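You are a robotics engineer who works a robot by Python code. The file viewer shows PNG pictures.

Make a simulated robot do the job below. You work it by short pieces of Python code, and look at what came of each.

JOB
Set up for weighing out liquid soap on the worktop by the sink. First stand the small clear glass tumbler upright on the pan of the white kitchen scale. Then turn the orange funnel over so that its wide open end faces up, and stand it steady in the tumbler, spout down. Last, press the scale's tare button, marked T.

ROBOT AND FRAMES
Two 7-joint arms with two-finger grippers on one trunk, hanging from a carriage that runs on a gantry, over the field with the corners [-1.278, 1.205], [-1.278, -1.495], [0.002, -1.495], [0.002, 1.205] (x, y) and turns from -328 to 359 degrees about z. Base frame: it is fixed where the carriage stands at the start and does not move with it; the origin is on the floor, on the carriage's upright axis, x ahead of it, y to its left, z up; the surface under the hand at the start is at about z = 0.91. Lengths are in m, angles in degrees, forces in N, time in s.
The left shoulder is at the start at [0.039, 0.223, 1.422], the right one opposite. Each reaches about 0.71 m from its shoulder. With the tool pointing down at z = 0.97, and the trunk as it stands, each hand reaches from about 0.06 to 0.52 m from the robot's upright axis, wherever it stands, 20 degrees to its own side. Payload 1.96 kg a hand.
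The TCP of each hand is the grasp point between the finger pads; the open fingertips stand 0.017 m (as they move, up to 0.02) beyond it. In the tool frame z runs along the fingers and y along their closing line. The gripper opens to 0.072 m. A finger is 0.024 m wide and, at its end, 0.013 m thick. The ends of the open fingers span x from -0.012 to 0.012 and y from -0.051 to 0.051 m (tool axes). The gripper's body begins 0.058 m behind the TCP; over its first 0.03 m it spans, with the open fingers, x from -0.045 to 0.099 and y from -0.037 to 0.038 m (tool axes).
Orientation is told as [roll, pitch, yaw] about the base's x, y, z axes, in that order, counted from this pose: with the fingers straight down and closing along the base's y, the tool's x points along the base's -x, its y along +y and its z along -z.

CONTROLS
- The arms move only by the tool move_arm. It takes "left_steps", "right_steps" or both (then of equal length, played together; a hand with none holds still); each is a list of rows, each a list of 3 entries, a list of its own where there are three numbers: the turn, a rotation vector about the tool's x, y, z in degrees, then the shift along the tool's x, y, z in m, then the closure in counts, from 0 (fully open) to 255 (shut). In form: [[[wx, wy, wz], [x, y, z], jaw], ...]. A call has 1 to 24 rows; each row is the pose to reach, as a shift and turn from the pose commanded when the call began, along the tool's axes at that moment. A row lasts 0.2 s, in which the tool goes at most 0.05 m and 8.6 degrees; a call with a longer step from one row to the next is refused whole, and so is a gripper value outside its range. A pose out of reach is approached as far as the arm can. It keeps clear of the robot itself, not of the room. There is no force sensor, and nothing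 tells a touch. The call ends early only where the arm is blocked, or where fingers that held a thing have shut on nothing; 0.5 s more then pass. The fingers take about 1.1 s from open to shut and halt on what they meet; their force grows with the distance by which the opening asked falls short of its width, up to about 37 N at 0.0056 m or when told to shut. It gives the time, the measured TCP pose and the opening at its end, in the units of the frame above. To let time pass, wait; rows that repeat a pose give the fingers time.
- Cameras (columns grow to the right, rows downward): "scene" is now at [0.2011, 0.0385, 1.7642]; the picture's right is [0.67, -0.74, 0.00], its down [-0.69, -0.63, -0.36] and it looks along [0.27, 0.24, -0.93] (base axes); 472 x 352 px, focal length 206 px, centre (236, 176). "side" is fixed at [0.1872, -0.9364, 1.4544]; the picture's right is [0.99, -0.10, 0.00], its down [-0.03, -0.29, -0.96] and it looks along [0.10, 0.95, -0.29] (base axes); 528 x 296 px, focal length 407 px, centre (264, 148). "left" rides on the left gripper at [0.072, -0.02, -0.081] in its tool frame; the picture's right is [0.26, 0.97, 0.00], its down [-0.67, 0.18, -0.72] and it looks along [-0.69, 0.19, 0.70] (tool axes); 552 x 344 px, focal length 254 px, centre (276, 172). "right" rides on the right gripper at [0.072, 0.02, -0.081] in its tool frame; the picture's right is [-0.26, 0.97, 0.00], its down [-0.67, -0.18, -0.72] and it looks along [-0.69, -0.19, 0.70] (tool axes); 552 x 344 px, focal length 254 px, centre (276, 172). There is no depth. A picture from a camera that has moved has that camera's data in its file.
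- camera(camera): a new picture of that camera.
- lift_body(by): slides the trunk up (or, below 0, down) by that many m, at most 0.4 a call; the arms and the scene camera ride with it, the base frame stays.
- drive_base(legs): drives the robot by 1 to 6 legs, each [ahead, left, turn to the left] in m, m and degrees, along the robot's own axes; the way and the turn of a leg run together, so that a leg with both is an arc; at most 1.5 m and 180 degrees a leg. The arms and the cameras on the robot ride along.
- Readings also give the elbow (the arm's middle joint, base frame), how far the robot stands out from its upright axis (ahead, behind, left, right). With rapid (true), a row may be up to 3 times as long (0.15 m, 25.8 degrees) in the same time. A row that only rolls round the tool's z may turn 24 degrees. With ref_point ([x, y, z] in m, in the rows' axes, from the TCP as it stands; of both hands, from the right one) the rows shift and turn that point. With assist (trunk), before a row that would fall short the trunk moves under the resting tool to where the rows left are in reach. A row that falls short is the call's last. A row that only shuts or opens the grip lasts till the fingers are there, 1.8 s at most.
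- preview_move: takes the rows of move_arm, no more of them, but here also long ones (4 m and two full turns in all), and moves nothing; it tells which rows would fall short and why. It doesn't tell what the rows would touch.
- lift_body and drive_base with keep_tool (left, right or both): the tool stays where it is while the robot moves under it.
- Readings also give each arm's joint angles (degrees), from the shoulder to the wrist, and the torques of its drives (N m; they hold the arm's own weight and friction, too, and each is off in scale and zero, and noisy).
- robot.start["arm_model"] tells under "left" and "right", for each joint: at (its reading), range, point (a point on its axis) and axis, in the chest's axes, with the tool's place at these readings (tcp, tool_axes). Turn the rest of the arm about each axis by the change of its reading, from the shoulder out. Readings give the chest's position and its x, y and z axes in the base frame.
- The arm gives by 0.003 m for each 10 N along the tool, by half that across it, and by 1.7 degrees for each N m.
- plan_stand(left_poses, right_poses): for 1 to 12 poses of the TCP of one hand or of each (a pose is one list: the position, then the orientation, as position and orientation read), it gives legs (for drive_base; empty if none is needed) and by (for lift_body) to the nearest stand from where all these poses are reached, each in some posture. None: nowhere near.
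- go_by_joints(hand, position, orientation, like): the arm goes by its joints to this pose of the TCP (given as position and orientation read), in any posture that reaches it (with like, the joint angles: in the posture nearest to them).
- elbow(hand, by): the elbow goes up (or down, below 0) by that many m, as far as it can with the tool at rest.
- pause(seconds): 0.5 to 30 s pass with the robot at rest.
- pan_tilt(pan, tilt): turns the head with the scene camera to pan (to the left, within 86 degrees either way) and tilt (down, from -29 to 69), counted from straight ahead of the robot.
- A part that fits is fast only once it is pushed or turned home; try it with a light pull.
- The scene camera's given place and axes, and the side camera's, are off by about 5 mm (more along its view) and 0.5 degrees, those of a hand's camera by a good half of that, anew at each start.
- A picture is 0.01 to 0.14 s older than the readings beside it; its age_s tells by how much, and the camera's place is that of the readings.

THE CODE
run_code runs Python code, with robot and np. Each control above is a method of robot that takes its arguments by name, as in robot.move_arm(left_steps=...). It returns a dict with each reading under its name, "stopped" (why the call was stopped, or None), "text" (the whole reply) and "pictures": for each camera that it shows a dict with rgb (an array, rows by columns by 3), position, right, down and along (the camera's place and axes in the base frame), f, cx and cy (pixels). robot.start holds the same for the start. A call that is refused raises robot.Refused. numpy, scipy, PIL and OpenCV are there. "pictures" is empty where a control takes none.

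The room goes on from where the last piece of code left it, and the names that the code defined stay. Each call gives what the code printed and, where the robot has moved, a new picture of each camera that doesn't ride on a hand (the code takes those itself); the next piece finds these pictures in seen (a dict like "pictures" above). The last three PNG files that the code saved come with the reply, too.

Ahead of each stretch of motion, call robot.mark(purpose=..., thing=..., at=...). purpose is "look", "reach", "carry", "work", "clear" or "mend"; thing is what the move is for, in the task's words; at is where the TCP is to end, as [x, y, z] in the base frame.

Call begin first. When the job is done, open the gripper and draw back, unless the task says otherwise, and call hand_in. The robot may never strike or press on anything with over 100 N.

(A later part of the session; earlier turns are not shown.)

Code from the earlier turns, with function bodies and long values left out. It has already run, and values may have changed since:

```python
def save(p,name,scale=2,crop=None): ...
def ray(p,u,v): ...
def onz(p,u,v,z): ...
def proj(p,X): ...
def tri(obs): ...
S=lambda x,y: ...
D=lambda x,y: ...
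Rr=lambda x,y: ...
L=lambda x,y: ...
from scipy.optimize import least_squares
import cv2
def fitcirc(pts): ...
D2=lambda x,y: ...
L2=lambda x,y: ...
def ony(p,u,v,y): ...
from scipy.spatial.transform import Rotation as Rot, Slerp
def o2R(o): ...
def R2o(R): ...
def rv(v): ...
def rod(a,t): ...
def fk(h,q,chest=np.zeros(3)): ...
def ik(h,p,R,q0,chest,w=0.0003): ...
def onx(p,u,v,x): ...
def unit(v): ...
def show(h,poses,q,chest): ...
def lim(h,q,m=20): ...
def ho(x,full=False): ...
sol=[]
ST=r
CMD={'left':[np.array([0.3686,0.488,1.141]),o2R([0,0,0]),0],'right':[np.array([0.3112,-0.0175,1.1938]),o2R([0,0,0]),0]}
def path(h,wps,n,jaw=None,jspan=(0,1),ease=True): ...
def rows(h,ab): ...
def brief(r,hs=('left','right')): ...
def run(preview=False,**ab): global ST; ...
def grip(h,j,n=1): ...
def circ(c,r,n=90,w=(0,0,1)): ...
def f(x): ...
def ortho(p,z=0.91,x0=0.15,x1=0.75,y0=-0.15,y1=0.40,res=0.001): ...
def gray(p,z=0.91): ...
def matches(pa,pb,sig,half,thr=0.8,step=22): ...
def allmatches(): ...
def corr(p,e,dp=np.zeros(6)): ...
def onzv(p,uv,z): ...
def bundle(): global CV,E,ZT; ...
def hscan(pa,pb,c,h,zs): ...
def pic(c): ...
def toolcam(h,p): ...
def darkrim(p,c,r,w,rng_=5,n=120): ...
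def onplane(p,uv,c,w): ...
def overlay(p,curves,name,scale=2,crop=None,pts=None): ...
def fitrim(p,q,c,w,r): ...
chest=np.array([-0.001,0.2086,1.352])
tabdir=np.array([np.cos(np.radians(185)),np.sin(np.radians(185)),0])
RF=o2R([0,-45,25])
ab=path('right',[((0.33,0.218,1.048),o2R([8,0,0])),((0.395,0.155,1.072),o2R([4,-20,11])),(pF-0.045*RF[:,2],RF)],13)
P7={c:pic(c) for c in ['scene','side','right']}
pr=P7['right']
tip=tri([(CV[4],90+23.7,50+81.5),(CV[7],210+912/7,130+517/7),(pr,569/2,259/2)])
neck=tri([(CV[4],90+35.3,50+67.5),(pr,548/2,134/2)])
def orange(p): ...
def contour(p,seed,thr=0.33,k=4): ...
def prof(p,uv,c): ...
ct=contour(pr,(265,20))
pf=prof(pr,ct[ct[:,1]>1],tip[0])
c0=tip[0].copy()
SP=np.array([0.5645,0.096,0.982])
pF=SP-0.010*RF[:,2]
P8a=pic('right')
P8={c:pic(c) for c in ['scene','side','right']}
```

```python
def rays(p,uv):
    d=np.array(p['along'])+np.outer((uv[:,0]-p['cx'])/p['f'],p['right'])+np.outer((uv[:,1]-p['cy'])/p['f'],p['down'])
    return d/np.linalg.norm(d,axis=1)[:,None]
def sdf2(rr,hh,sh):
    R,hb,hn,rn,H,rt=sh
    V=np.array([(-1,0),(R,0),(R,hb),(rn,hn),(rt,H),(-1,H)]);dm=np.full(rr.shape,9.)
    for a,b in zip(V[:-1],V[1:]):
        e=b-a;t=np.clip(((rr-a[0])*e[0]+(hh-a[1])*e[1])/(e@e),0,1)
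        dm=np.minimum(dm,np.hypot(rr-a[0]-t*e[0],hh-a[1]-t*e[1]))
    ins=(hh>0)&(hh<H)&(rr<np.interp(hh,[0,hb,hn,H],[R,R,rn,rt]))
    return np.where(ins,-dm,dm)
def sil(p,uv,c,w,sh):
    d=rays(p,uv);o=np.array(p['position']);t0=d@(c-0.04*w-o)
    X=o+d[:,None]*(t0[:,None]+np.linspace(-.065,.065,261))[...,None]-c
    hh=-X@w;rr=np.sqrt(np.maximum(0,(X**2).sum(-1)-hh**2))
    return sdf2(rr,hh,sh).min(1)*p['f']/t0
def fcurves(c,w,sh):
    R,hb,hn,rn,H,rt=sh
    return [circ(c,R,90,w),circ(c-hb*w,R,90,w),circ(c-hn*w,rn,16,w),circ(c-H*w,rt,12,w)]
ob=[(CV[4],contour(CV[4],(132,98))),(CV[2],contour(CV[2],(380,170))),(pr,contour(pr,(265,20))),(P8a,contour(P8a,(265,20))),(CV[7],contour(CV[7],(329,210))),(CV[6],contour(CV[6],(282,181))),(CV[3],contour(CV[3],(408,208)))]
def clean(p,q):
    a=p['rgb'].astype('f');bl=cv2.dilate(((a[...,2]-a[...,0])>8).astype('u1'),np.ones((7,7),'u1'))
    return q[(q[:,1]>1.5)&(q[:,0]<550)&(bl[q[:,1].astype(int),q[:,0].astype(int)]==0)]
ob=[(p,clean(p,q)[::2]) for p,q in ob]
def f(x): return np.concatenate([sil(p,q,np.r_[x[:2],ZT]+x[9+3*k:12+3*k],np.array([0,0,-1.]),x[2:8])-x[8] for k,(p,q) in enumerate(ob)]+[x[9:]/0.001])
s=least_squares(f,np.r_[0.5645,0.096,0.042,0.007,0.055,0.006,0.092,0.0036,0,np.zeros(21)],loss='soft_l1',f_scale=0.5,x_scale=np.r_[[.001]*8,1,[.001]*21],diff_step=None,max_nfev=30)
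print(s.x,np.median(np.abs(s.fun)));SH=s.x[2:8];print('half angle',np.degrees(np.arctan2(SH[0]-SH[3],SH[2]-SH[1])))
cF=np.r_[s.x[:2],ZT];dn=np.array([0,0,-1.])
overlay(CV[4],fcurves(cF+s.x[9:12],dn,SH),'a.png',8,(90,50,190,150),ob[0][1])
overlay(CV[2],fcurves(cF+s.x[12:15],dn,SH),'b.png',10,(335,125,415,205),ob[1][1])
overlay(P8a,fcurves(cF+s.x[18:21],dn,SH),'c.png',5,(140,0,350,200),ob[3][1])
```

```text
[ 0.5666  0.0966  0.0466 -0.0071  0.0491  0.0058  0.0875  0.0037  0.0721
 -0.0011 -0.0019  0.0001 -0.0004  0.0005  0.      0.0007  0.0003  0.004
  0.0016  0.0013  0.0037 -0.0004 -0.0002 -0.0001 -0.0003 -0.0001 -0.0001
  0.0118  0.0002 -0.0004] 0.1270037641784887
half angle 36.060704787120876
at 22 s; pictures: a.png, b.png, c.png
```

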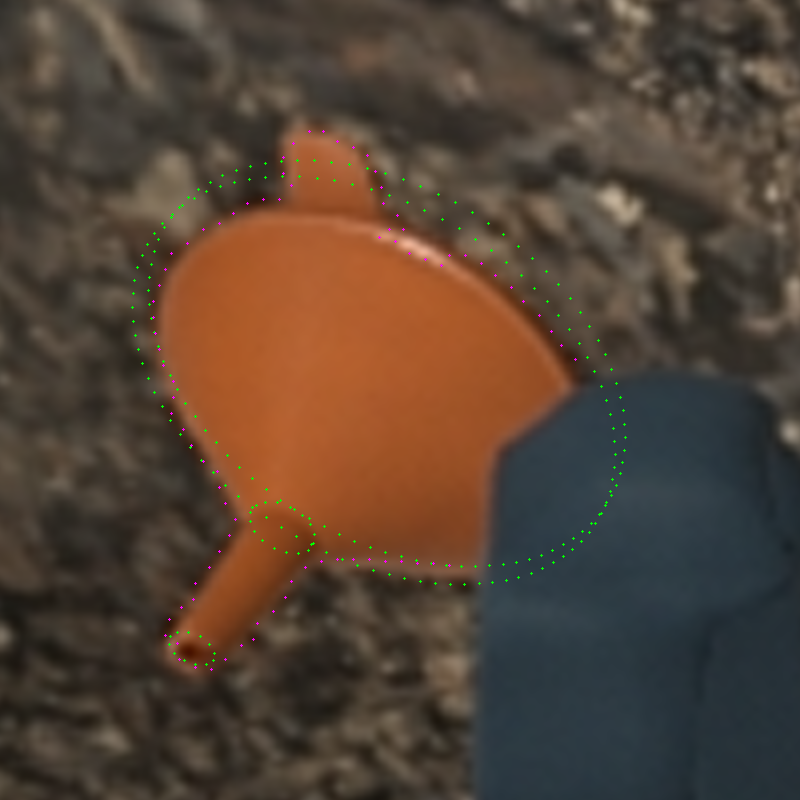

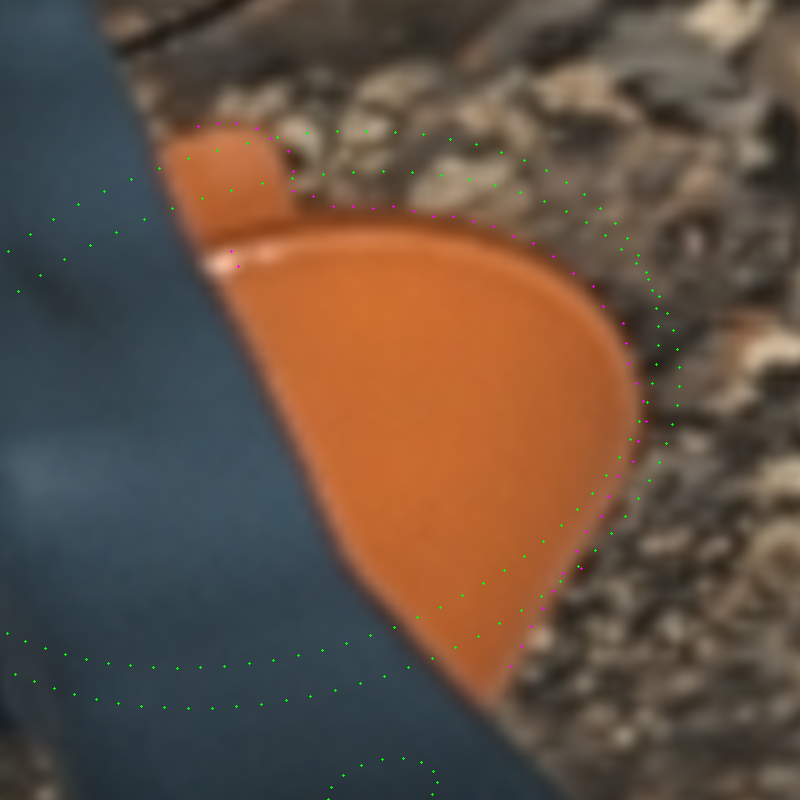

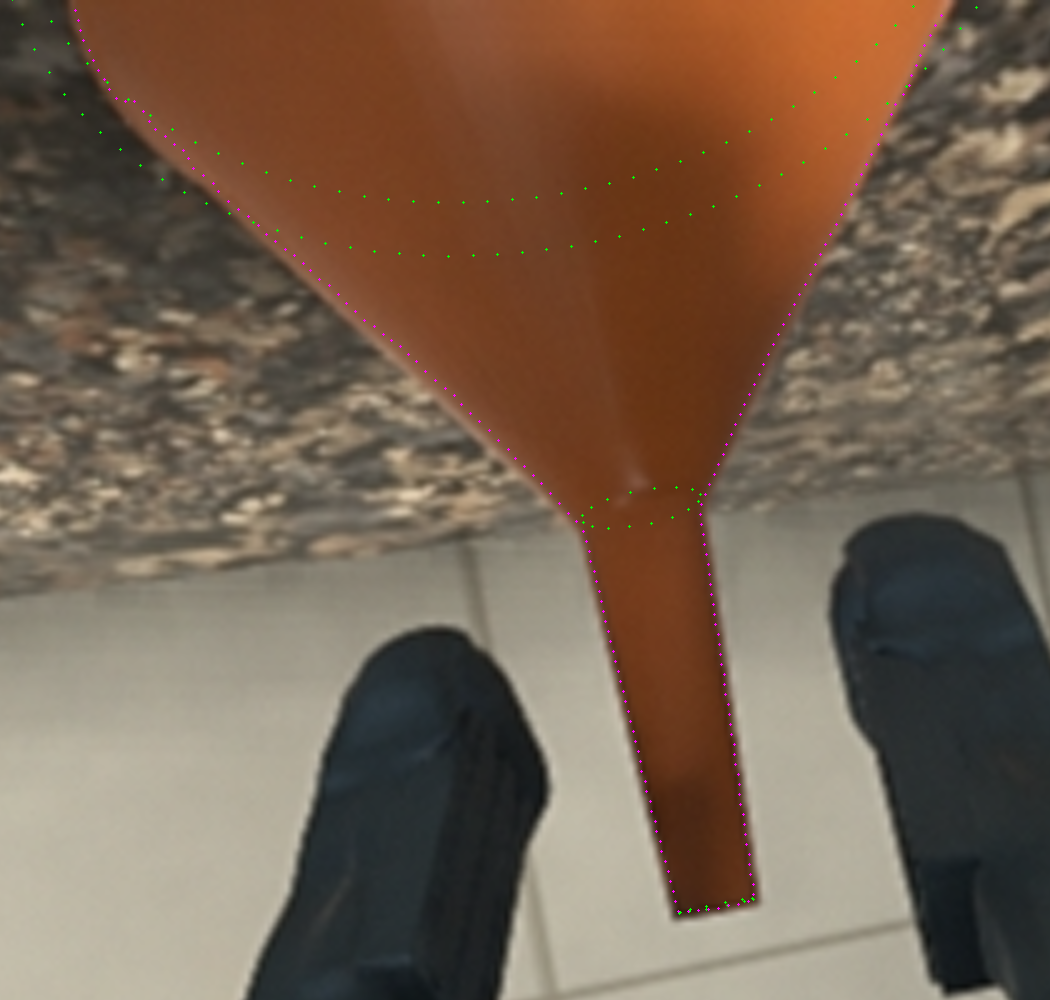

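```python
ob=ob[:6]
def f(x): return np.concatenate([sil(p,q,np.r_[x[:2],ZT]+x[9+3*k:12+3*k],np.array([0,0,-1.]),x[2:8])-x[8] for k,(p,q) in enumerate(ob)]+[x[9:]/0.002]*8)
lo=np.full(27,-1.);hi=np.full(27,1.);lo[3]=0.001
s=least_squares(f,np.r_[0.5645,0.096,0.042,0.004,0.055,0.006,0.092,0.0036,0,np.zeros(18)],loss='cauchy',f_scale=0.7,bounds=(lo,hi),x_scale=np.r_[[.001]*8,1,[.001]*18],max_nfev=30)
print(s.x,np.median(np.abs(s.fun)));SH=s.x[2:8];print('half angle',np.degrees(np.arctan2(SH[0]-SH[3],SH[2]-SH[1])))
cF=np.r_[s.x[:2],ZT]
overlay(CV[2],fcurves(cF+s.x[12:15],dn,SH),'b.png',10,(335,125,415,205),ob[1][1])
overlay(P8a,fcurves(cF+s.x[18:21],dn,SH),'c.png',5,(140,0,350,200),ob[3][1])
cFt=RF.T@(cF+s.x[18:21]-np.array(ST['right_position']));wFt=RF.T@dn;tFt=RF.T@tabdir;print(cFt,wFt)
qRF=np.array(ST['right_joint angles']);be=np.radians(36)
def g(x):
    d=ho(x,True);Rr_=fk('right',x[:7],chest)[1]
    return np.r_[ho(x),10*max(0,(Rr_@tFt)@d['r']-np.cos(np.radians(56))),30*max(0,d['c'][0]-0.49)]
s=least_squares(g,sol[0][1],x_scale=30,max_nfev=200);xH=s.x;HO=ho(xH,True);print(xH.round(),HO)
pH,RH,_=fk('right',xH[:7],chest);RH=Rot.from_matrix(RH).as_matrix()
def leftgrasp(c,w,rdir,depth=0.012,back=0.,beta=36,Rr=0.0415):
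    b=np.radians(beta);r=unit(rdir-(rdir@w)*w)
    z=-r*np.sin(b)-w*np.cos(b);y=r*np.cos(b)-w*np.sin(b)
    return c+Rr*r+(depth-0.02-back)*z,np.c_[np.cross(y,z),y,z]
cH=pH+RH@cFt;wH=RH@wFt
pLpre,RL=leftgrasp(cH,wH,HO['r'],back=0.05);print(pH,R2o(RH),pLpre,R2o(RL))
def sl(Ra,Rb,t): return Slerp([0,1],Rot.from_matrix([Ra,Rb]))(t).as_matrix()
abR=path('right',[(pF+[-0.006,0,0.045],sl(RF,RH,0.04)),((0.52,0.135,1.125),sl(RF,RH,0.5)),(pH,RH)],22)
abL=path('left',[((0.405,0.43,1.195),sl(CMD['left'][1],RL,0.55)),(pLpre,RL)],22,jaw=150,jspan=(0.3,0.9))
print(np.degrees(Rot.from_matrix(RF.T@RH).magnitude()),np.degrees(Rot.from_matrix(CMD['left'][1].T@RL).magnitude()))
run(True,right=abR,left=abL)
for h,a in [('right',abR),('left',abL)]:
    q=np.array(ST[h+'_joint angles'])
    for p,R,j in a[2::3]:
        q,e,_=ik(h,p,R,q,chest);print(h,q.round(),round(e,4),p.round(3),'cam',(p+R@[0.085,0,-0.085]).round(2),'wrist',(p-0.173*R[:,2]).round(2),(p+R@cFt).round(3) if h=='right' else '')
```

```text
[ 0.5637  0.0959  0.041   0.0056  0.0534  0.0056  0.0908  0.0035  0.144
 -0.0001 -0.0001 -0.0001  0.     -0.0001 -0.0001  0.0001 -0.0001  0.001
  0.0003  0.001   0.0003 -0.0002 -0.0001 -0.0001 -0.0002 -0.0002 -0.0001] 0.23695182981466661
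half angle 36.61869048045474
[ 0.0506 -0.0004  0.0618] [0.7071 0.     0.7071]
[ 88.  25.  43.  85. -41.   0.  48. 118.  23.  13. 116. -48.  25.  82.] {'c': array([0.4909, 0.2727, 1.1797]), 'w': array([-0.0696,  0.905 ,  0.4196]), 'r': array([-0.9963, -0.042 , -0.0745]), 'zr': array([ 0.4808,  0.8698, -0.1111]), 'xr': array([-0.5792,  0.4102,  0.7044]), 'zl': array([ 0.6419, -0.7075, -0.2957]), 'xl': array([-0.0498, -0.4233,  0.9046]), 'er': array([ 0.2827, -0.1069,  1.3254]), 'el': array([0.2661, 0.5269, 1.4411]), 'wr': array([ 0.3793, -0.0015,  1.1773]), 'wl': array([0.3178, 0.4605, 1.2532])}
[0.4958 0.2094 1.1504] [ 80.9975  44.7845 -35.3035] [0.4173 0.3233 1.1929] [-46.0751  64.7762  83.2848]
124.39394186391266 127.60837074828754
every row is in reach
right [ 96.  16.  34.  76.   3.  11. -46.] 0.0 [0.553 0.093 1.028] cam [0.44 0.04 1.03] wrist [0.45 0.04 1.15] [0.558 0.1   0.949]
right [101.  24.  40.  82.   5.   2. -35.] 0.0 [0.541 0.099 1.076] cam [0.43 0.06 1.09] wrist [0.45 0.02 1.2 ] [0.534 0.126 1.001]
right [101.  30.  47.  85.   4.  -7. -19.] 0.0 [0.528 0.119 1.111] cam [0.41 0.09 1.13] wrist [0.45 0.01 1.22] [0.511 0.169 1.051]
right [ 96.  35.  55.  86.   0. -12.  -4.] 0.0 [0.517 0.141 1.129] cam [0.41 0.11 1.17] wrist [0.45 0.01 1.22] [0.497 0.209 1.092]
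right [ 87.  37.  63.  87.  -6. -13.  11.] 0.0 [0.507 0.166 1.142] cam [0.4  0.14 1.2 ] wrist [0.44 0.02 1.21] [0.491 0.244 1.133]
right [ 78.  36.  71.  88. -14. -10.  24.] 0.0 [0.499 0.194 1.149] cam [0.4  0.16 1.21] wrist [0.42 0.04 1.18] [0.493 0.272 1.166]
right [ 73.  34.  74.  88. -18.  -7.  30.] 0.0 [0.496 0.208 1.15 ] cam [0.41 0.17 1.22] wrist [0.41 0.06 1.17] [0.496 0.283 1.178]
left [143.   8.  -9. 112.  -4. -32.  -5.] 0.0 [0.373 0.486 1.149] cam [0.29 0.49 1.24] wrist [0.38 0.5  1.32] 
left [145.  19.  -7. 107.  -6. -41.   7.] 0.0 [0.385 0.475 1.169] cam [0.31 0.47 1.26] wrist [0.39 0.52 1.34] 
left [145.  32.  -1. 105.  -8. -44.  23.] 0.0 [0.397 0.454 1.188] cam [0.33 0.45 1.28] wrist [0.39 0.54 1.34] 
left [144.  44.   4. 108. -10. -37.  39.] 0.0 [0.405 0.428 1.195] cam [0.34 0.43 1.3 ] wrist [0.38 0.55 1.32] 
left [139.  52.   9. 115. -15. -21.  53.] 0.0 [0.412 0.393 1.195] cam [0.35 0.4  1.3 ] wrist [0.35 0.53 1.29] 
left [127.  53.  17. 123. -24.   1.  63.] 0.0 [0.416 0.349 1.194] cam [0.36 0.37 1.3 ] wrist [0.32 0.48 1.26] 
left [119.  51.  23. 126. -30.  14.  67.] 0.0 [0.417 0.325 1.193] cam [0.36 0.35 1.3 ] wrist [0.31 0.45 1.24]
at 22 s; pictures: scene, side, b.png, c.png
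```

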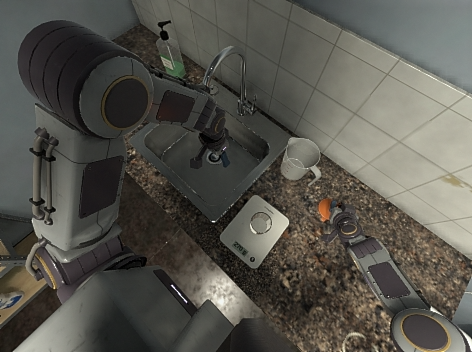

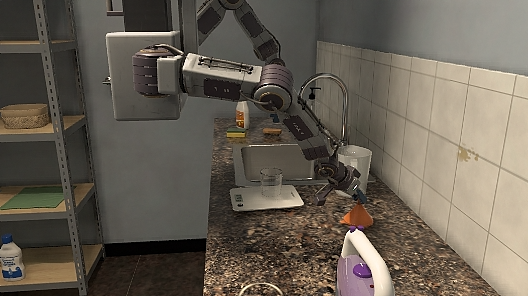

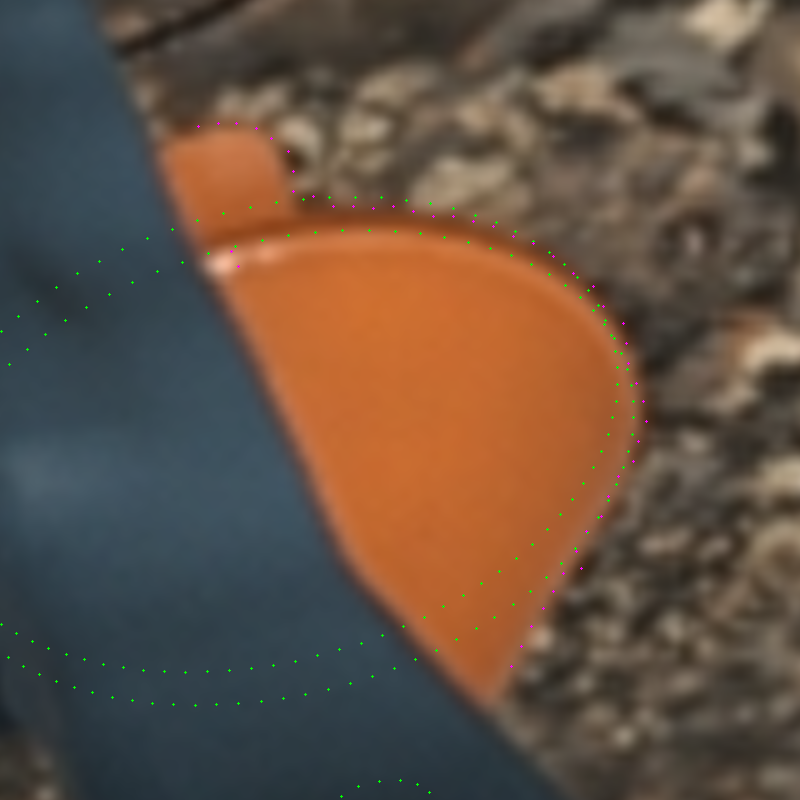

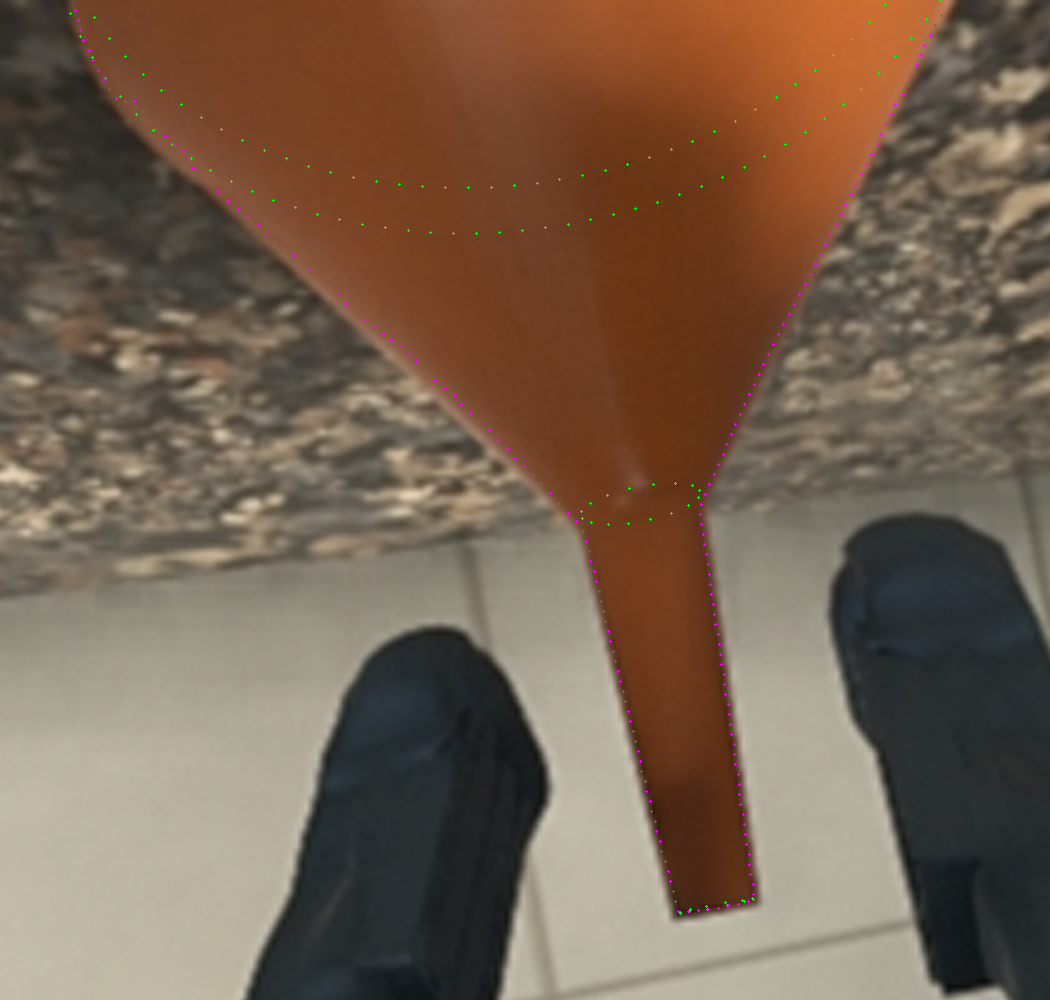

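```python
pLpre,RL=leftgrasp(cH,wH,HO['r'],back=0.052,beta=33)
abR=path('right',[(pF+[-0.008,-0.002,0.05],sl(RF,RH,0.04)),((0.51,0.13,1.135),sl(RF,RH,0.5)),(pH,RH)],23)
abL=path('left',[((0.40,0.43,1.185),sl(CMD['left'][1],RL,0.55)),(pLpre,RL)],23,jaw=150,jspan=(0.3,0.9))
robot.mark(purpose='carry',thing='orange funnel',at=pH.tolist())
r=run(right=abR,left=abL)
P9={c:pic(c) for c in ['scene','side','right','left']}
def pose(h): return np.array(ST[h+'_position']),o2R(ST[h+'_orientation'])
p_,R_=pose('right');cH=p_+R_@cFt;wH=R_@wFt
overlay(P9['right'],fcurves(cH,wH,SH),'a.png');overlay(P9['left'],fcurves(cH,wH,SH),'b.png');overlay(P9['scene'],fcurves(cH,wH,SH),'c.png',6,(220,100,400,260))
```

```text
clock 27.2 stopped None chest [-0.001, 0.2086, 1.3526]
right [0.4958, 0.2092, 1.1496] [80.9, 44.8, -35.5] 0.0119 [71.8, 34.0, 74.7, 87.4, -17.9, -6.9, 30.3] tq [14.26, 0.4, 6.96, 1.56, -1.82, -0.23, 0.1] | cmd [0.4958 0.2094 1.1504] [ 81.   44.8 -35.3]
left [0.4188, 0.3259, 1.1944] [-43.5, 64.9, 83.1] 0.029 [119.4, 52.5, 24.1, 124.7, -27.2, 10.1, 68.3] tq [8.19, -0.92, 6.93, -0.33, -1.34, -0.04, -0.11] | cmd [0.4185 0.3264 1.1944] [-43.1  64.8  83.3]
at 27 s; pictures: scene, side, a.png, b.png, c.png
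```

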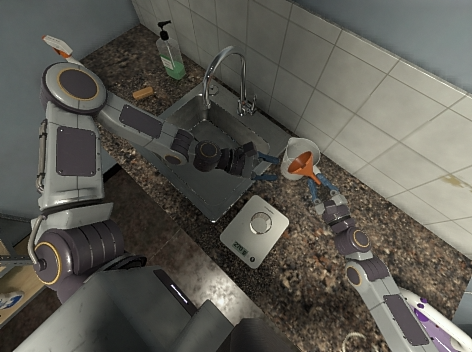

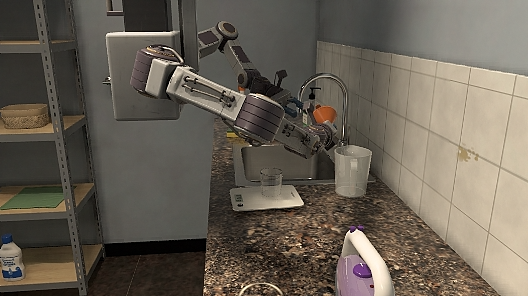

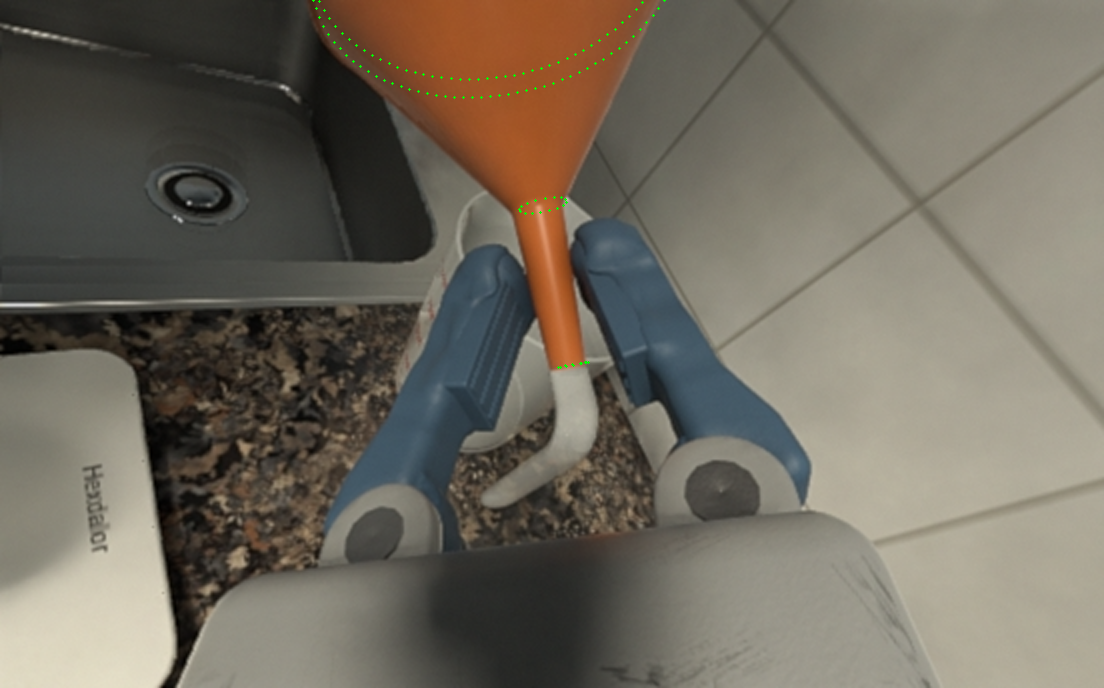

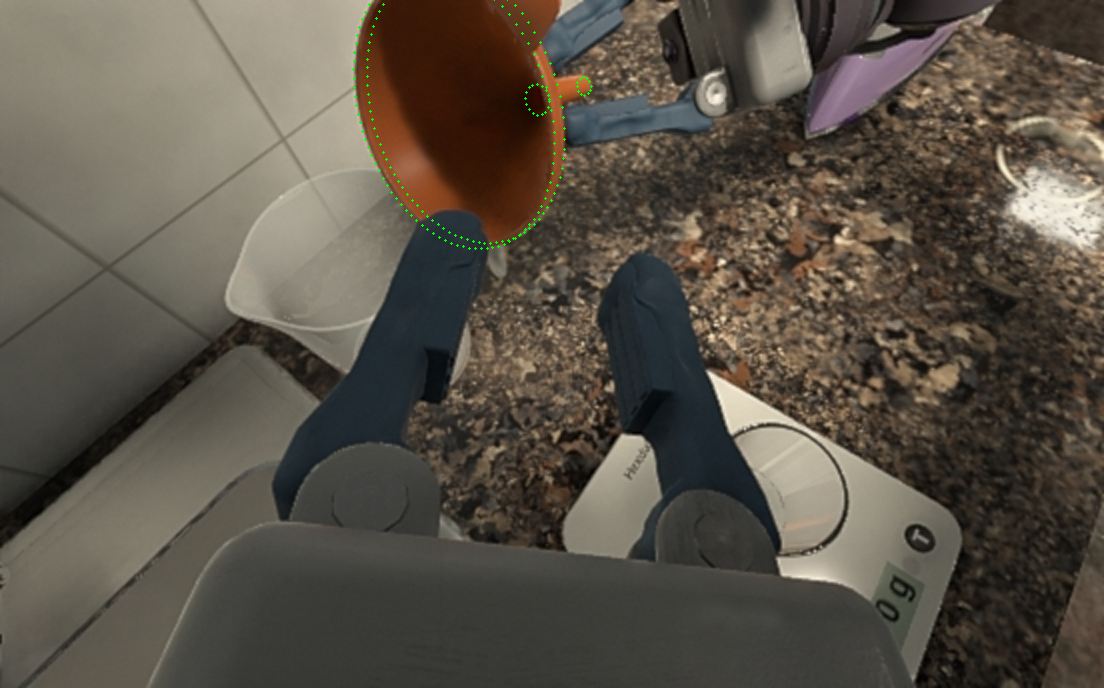

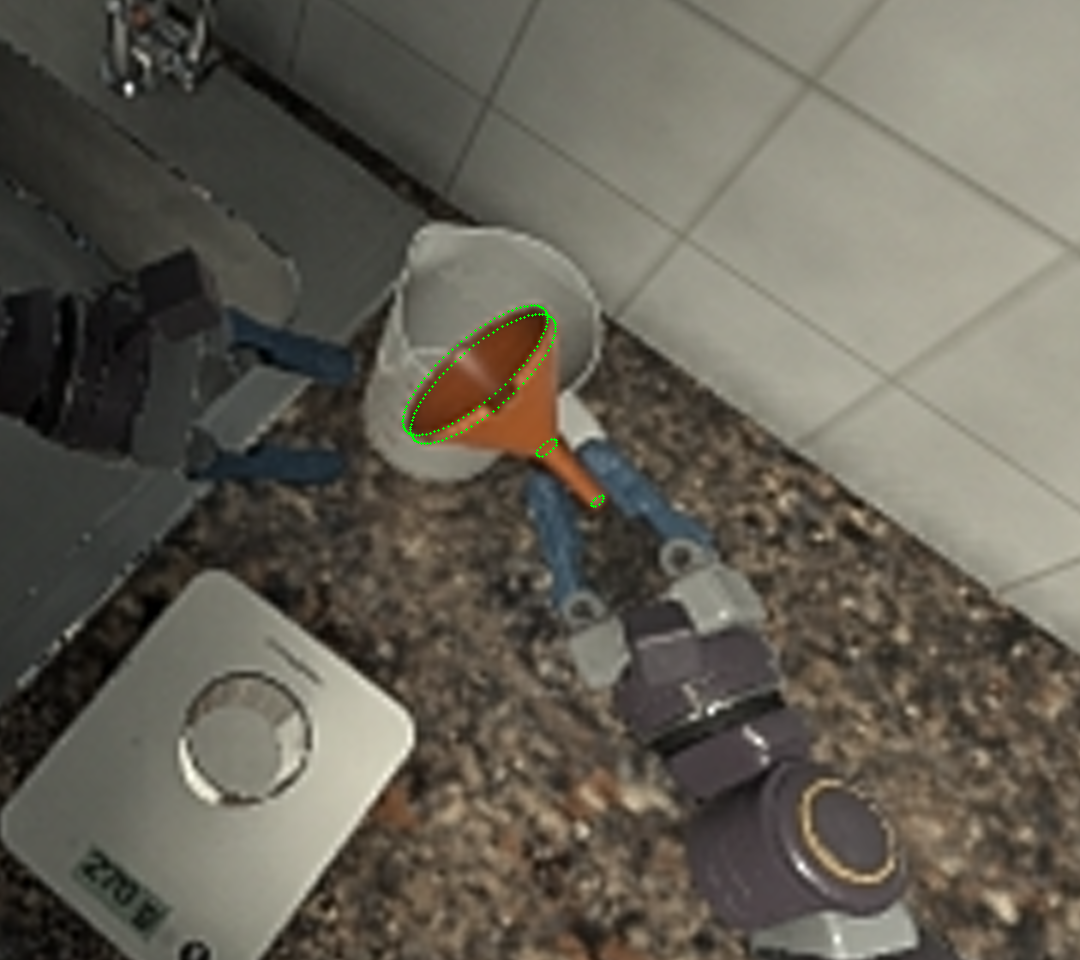

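```python
def fitpose(ob,c,w,prior=0.01):
    a=unit(np.cross(w,[1,0,0]));b=np.cross(w,a)
    def f(x):
        ww=rv(x[3]*a+x[4]*b)@w
        return np.concatenate([sil(p,q,c+x[:3],ww,SH)-0.14 for p,q in ob]+[x[:3]/prior,x[3:]/10])
    s=least_squares(f,np.zeros(5),loss='cauchy',f_scale=0.8,x_scale=[.001]*3+[1,1],max_nfev=40)
    print('fit shift',s.x,'med',np.median(np.abs(s.fun)))
    return c+s.x[:3],rv(s.x[3]*a+s.x[4]*b)@w
obs=[(P9['left'],clean(P9['left'],contour(P9['left'],(250,105),0.4))[::2]),(P9['scene'],contour(P9['scene'],(307,169)))]
cH2,wH2=fitpose(obs,cH,wH,0.003)
cH2=(cH2+cH)/2;wH2=unit(wH2+wH*2)
def leftgrasp2(c,w,rdir,beta=30,s=0.005):
    b=np.radians(beta);r=unit(rdir-(rdir@w)*w)
    z=-r*np.sin(b)-w*np.cos(b);y=r*np.cos(b)-w*np.sin(b)
    return c+(0.040-s*0.596)*r-(0.0056+s*0.803)*w-0.014*z,np.c_[np.cross(y,z),y,z]
pLG,RLG=leftgrasp2(cH2,wH2,HO['r'])
print(pLG,R2o(RLG),CMD['left'][1].T@(pLG-CMD['left'][0]))
robot.mark(purpose='reach',thing='orange funnel',at=pLG.tolist())
r=run(left=path('left',[(pLG,RLG)],6,jaw=185,jspan=(0.4,1)))
P10={c:pic(c) for c in ['scene','side','right','left']}
save(P10['left'],'b.png',2);save(P10['scene'],'c.png',12,(255,135,335,205))
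```

```text
fit shift [ 0.0023 -0.0025 -0.0015  0.927  -0.2372] med 0.32590768651010993
[0.4532 0.2833 1.1752] [-39.6236  64.7674  83.2885] [-0.0009  0.0007  0.0586]
clock 28.8 stopped None chest [-0.001, 0.2087, 1.3526]
left [0.4538, 0.2831, 1.1753] [-39.3, 64.7, 83.5] 0.02 [110.8, 39.8, 31.5, 112.2, -27.5, 9.1, 76.3] tq [10.62, -0.06, 7.67, -1.01, -1.25, 0.34, -0.04] | cmd [0.4532 0.2833 1.1752] [-39.6  64.8  83.3]
at 29 s; pictures: scene, side, b.png, c.png
```

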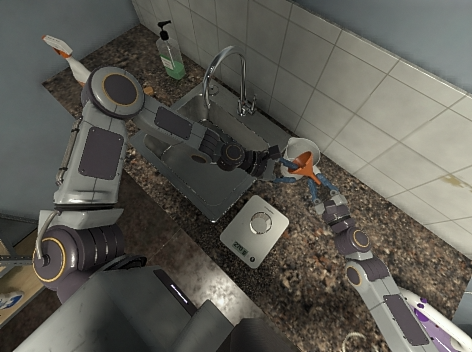

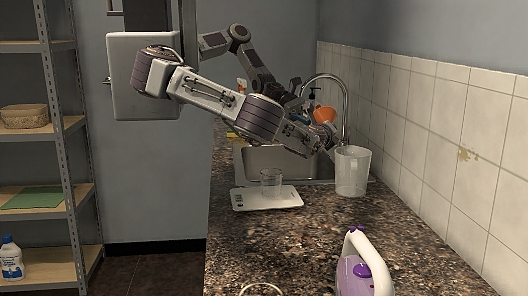

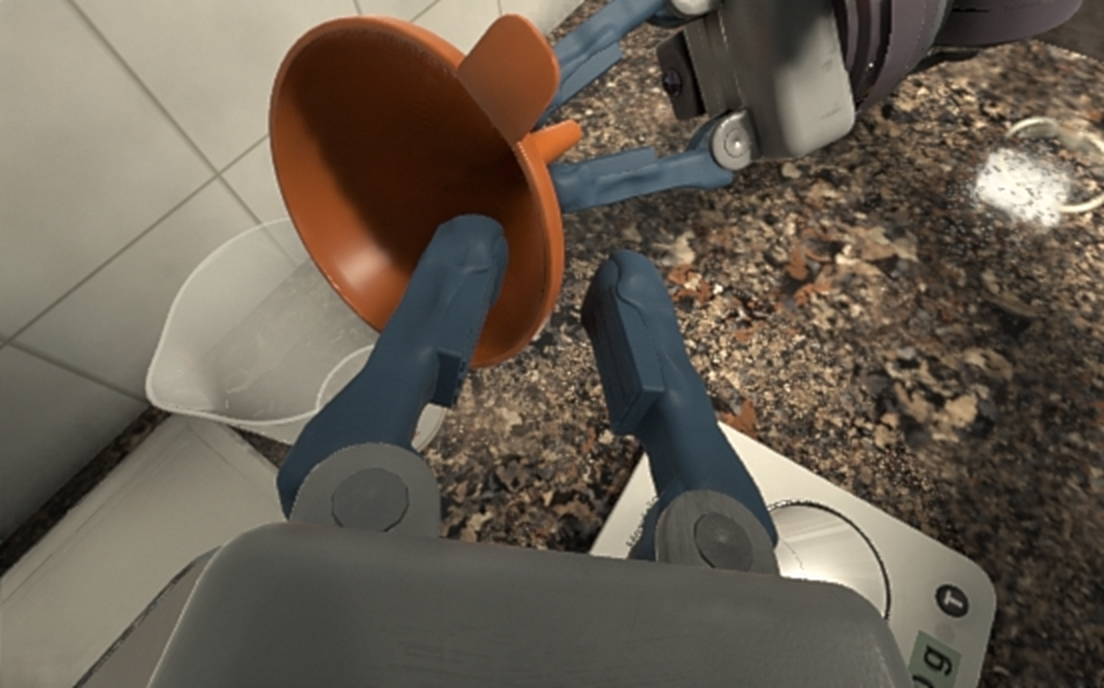

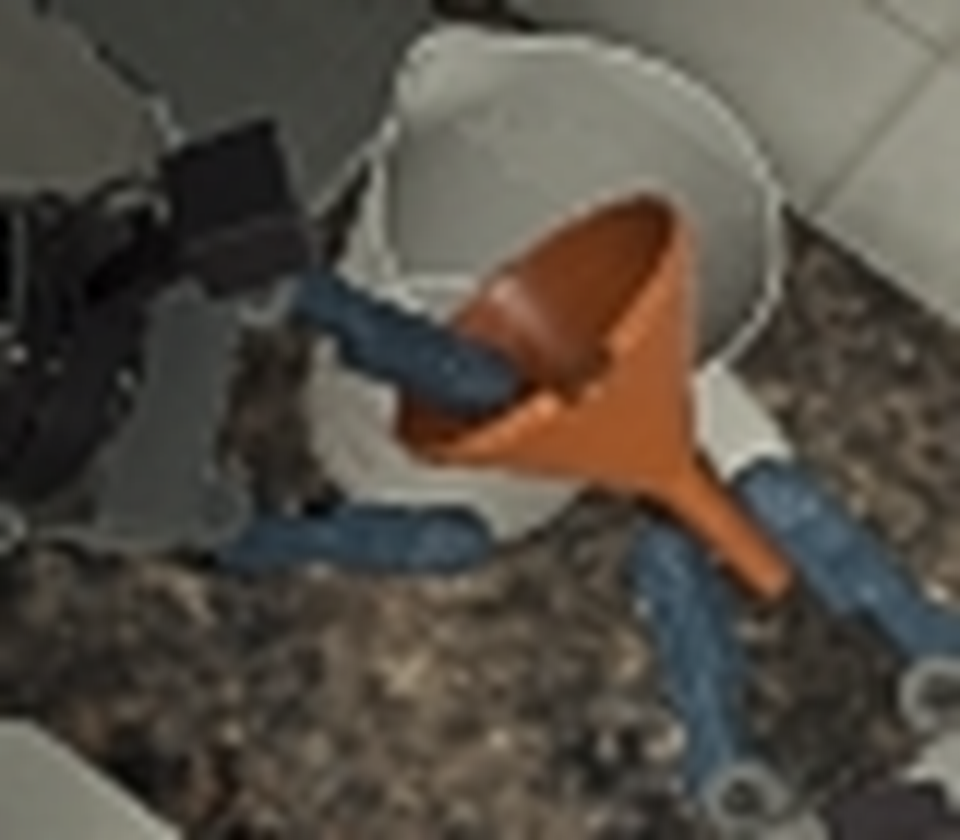

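```python
def orange(p):
    a=p['rgb'].astype('f');return (a[...,0]-a[...,1])/(a[...,0]+a[...,1]+5)
def lcont(p,seed=(165,115)): return clean(p,contour(p,seed,0.19))[::2]
q=lcont(P10['left'])
c3,w3=fitpose([(P10['left'],q),(P9['left'],lcont(P9['left'],(250,105))),(P10['scene'],clean(P10['scene'],contour(P10['scene'],(307,170),0.17)))],cH2,wH2,0.003)
p_,R_=pose('left');cL=R_.T@(c3-p_);wL=R_.T@w3;print(cL,wL,np.degrees(np.arcsin(wL[:2])))
rr=unit(np.array([0,1,0])-wL[1]*wL);print('rim',cL+0.041*rr,'knee',cL+0.041*rr-0.0056*wL,'pinch',cL+0.0374*rr-0.0096*wL)
overlay(P10['left'],fcurves(c3,w3,SH)+[p_+np.outer(np.arange(-0.02,0.0201,0.005),R_[:,2])],'a.png',4,(110,0,380,220),q)
```

```text
fit shift [ 0.0002  0.0008 -0.0022 -0.15    0.5892] med 0.46514925644949523
[-0.0025 -0.0365  0.0239] [-0.0116 -0.4953 -0.8687] [ -0.6626 -29.6871]
rim [-0.0028 -0.0009  0.0036] knee [-0.0027  0.0019  0.0085] pinch [-0.0026  0.0008  0.0137]
at 29 s; pictures: a.png
```

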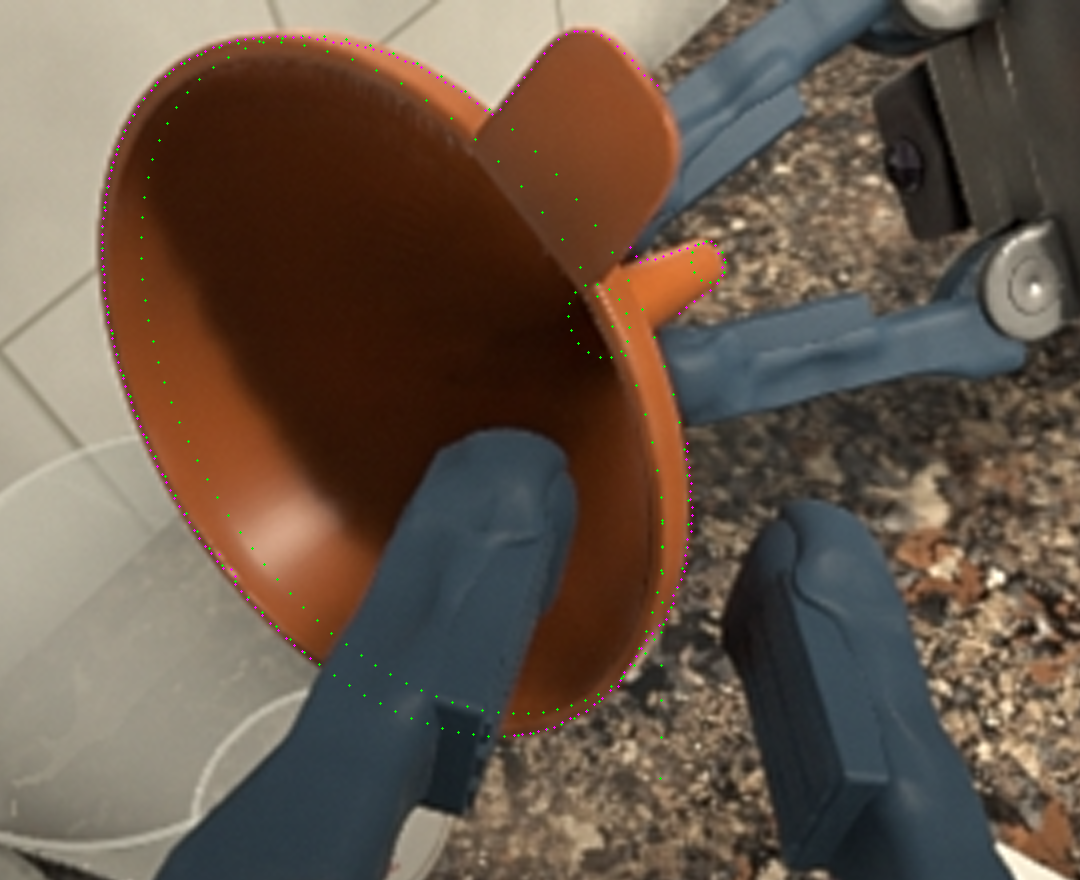

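```python
r=grip('left',255);brief(r,['right'])
P11={c:pic(c) for c in ['scene','side','right','left']}
def inhand(Pn,c,w,name='a.png',scene_seed=None):
    q=lcont(Pn['left']);ob=[(Pn['left'],q)]
    if scene_seed: ob.append((Pn['scene'],clean(Pn['scene'],contour(Pn['scene'],scene_seed,0.17))))
    p_,R_=pose('left')
    c3,w3=fitpose(ob,p_+R_@c,R_@w,0.01)
    cL=R_.T@(c3-p_);wL=R_.T@w3;print('tool',cL,wL,np.degrees(np.arcsin(wL[:2])),'base',c3,w3)
    rr=unit(np.array([0,1,0])-wL[1]*wL);print('rim',cL+0.041*rr,'knee',cL+0.041*rr-0.0056*wL)
    overlay(Pn['left'],fcurves(c3,w3,SH),name,2,None,q);return cL,wL
cL,wL=inhand(P11,cL,wL,scene_seed=(308,171))
save(P11['right'],'b.png',2);save(P11['scene'],'c.png',12,(255,135,335,205))
```

```text
clock 30.0 stopped None chest [-0.001, 0.2086, 1.3526]
left [0.454, 0.2829, 1.1753] [-40.0, 64.5, 83.1] 0.0032 [110.8, 39.8, 31.4, 112.1, -27.5, 9.2, 76.0] tq [10.11, 0.07, 7.34, -0.57, -1.38, 0.19, 0.07] | cmd [0.4532 0.2833 1.1752] [-39.6  64.8  83.3]
clock 30.0 stopped None chest [-0.001, 0.2086, 1.3526]
right [0.4956, 0.2093, 1.1497] [80.5, 45.0, -35.5] 0.0119 [72.0, 34.0, 74.7, 87.5, -17.6, -6.9, 30.6] tq [14.3, 0.93, 7.2, 1.08, -1.96, -0.2, 0.0] | cmd [0.4958 0.2094 1.1504] [ 81.   44.8 -35.3]
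fit shift [-0.0009  0.0013 -0.0006  0.8093  0.7971] med 0.3387571836249549
tool [-0.0035 -0.0361  0.0226] [-0.0262 -0.5067 -0.8617] [ -1.5011 -30.4441] base [0.4967 0.2846 1.1747] [-0.0563  0.9145  0.4008]
rim [-0.0042 -0.0008  0.0018] knee [-0.004   0.002   0.0067]
at 30 s; pictures: scene, side, a.png, b.png, c.png
```

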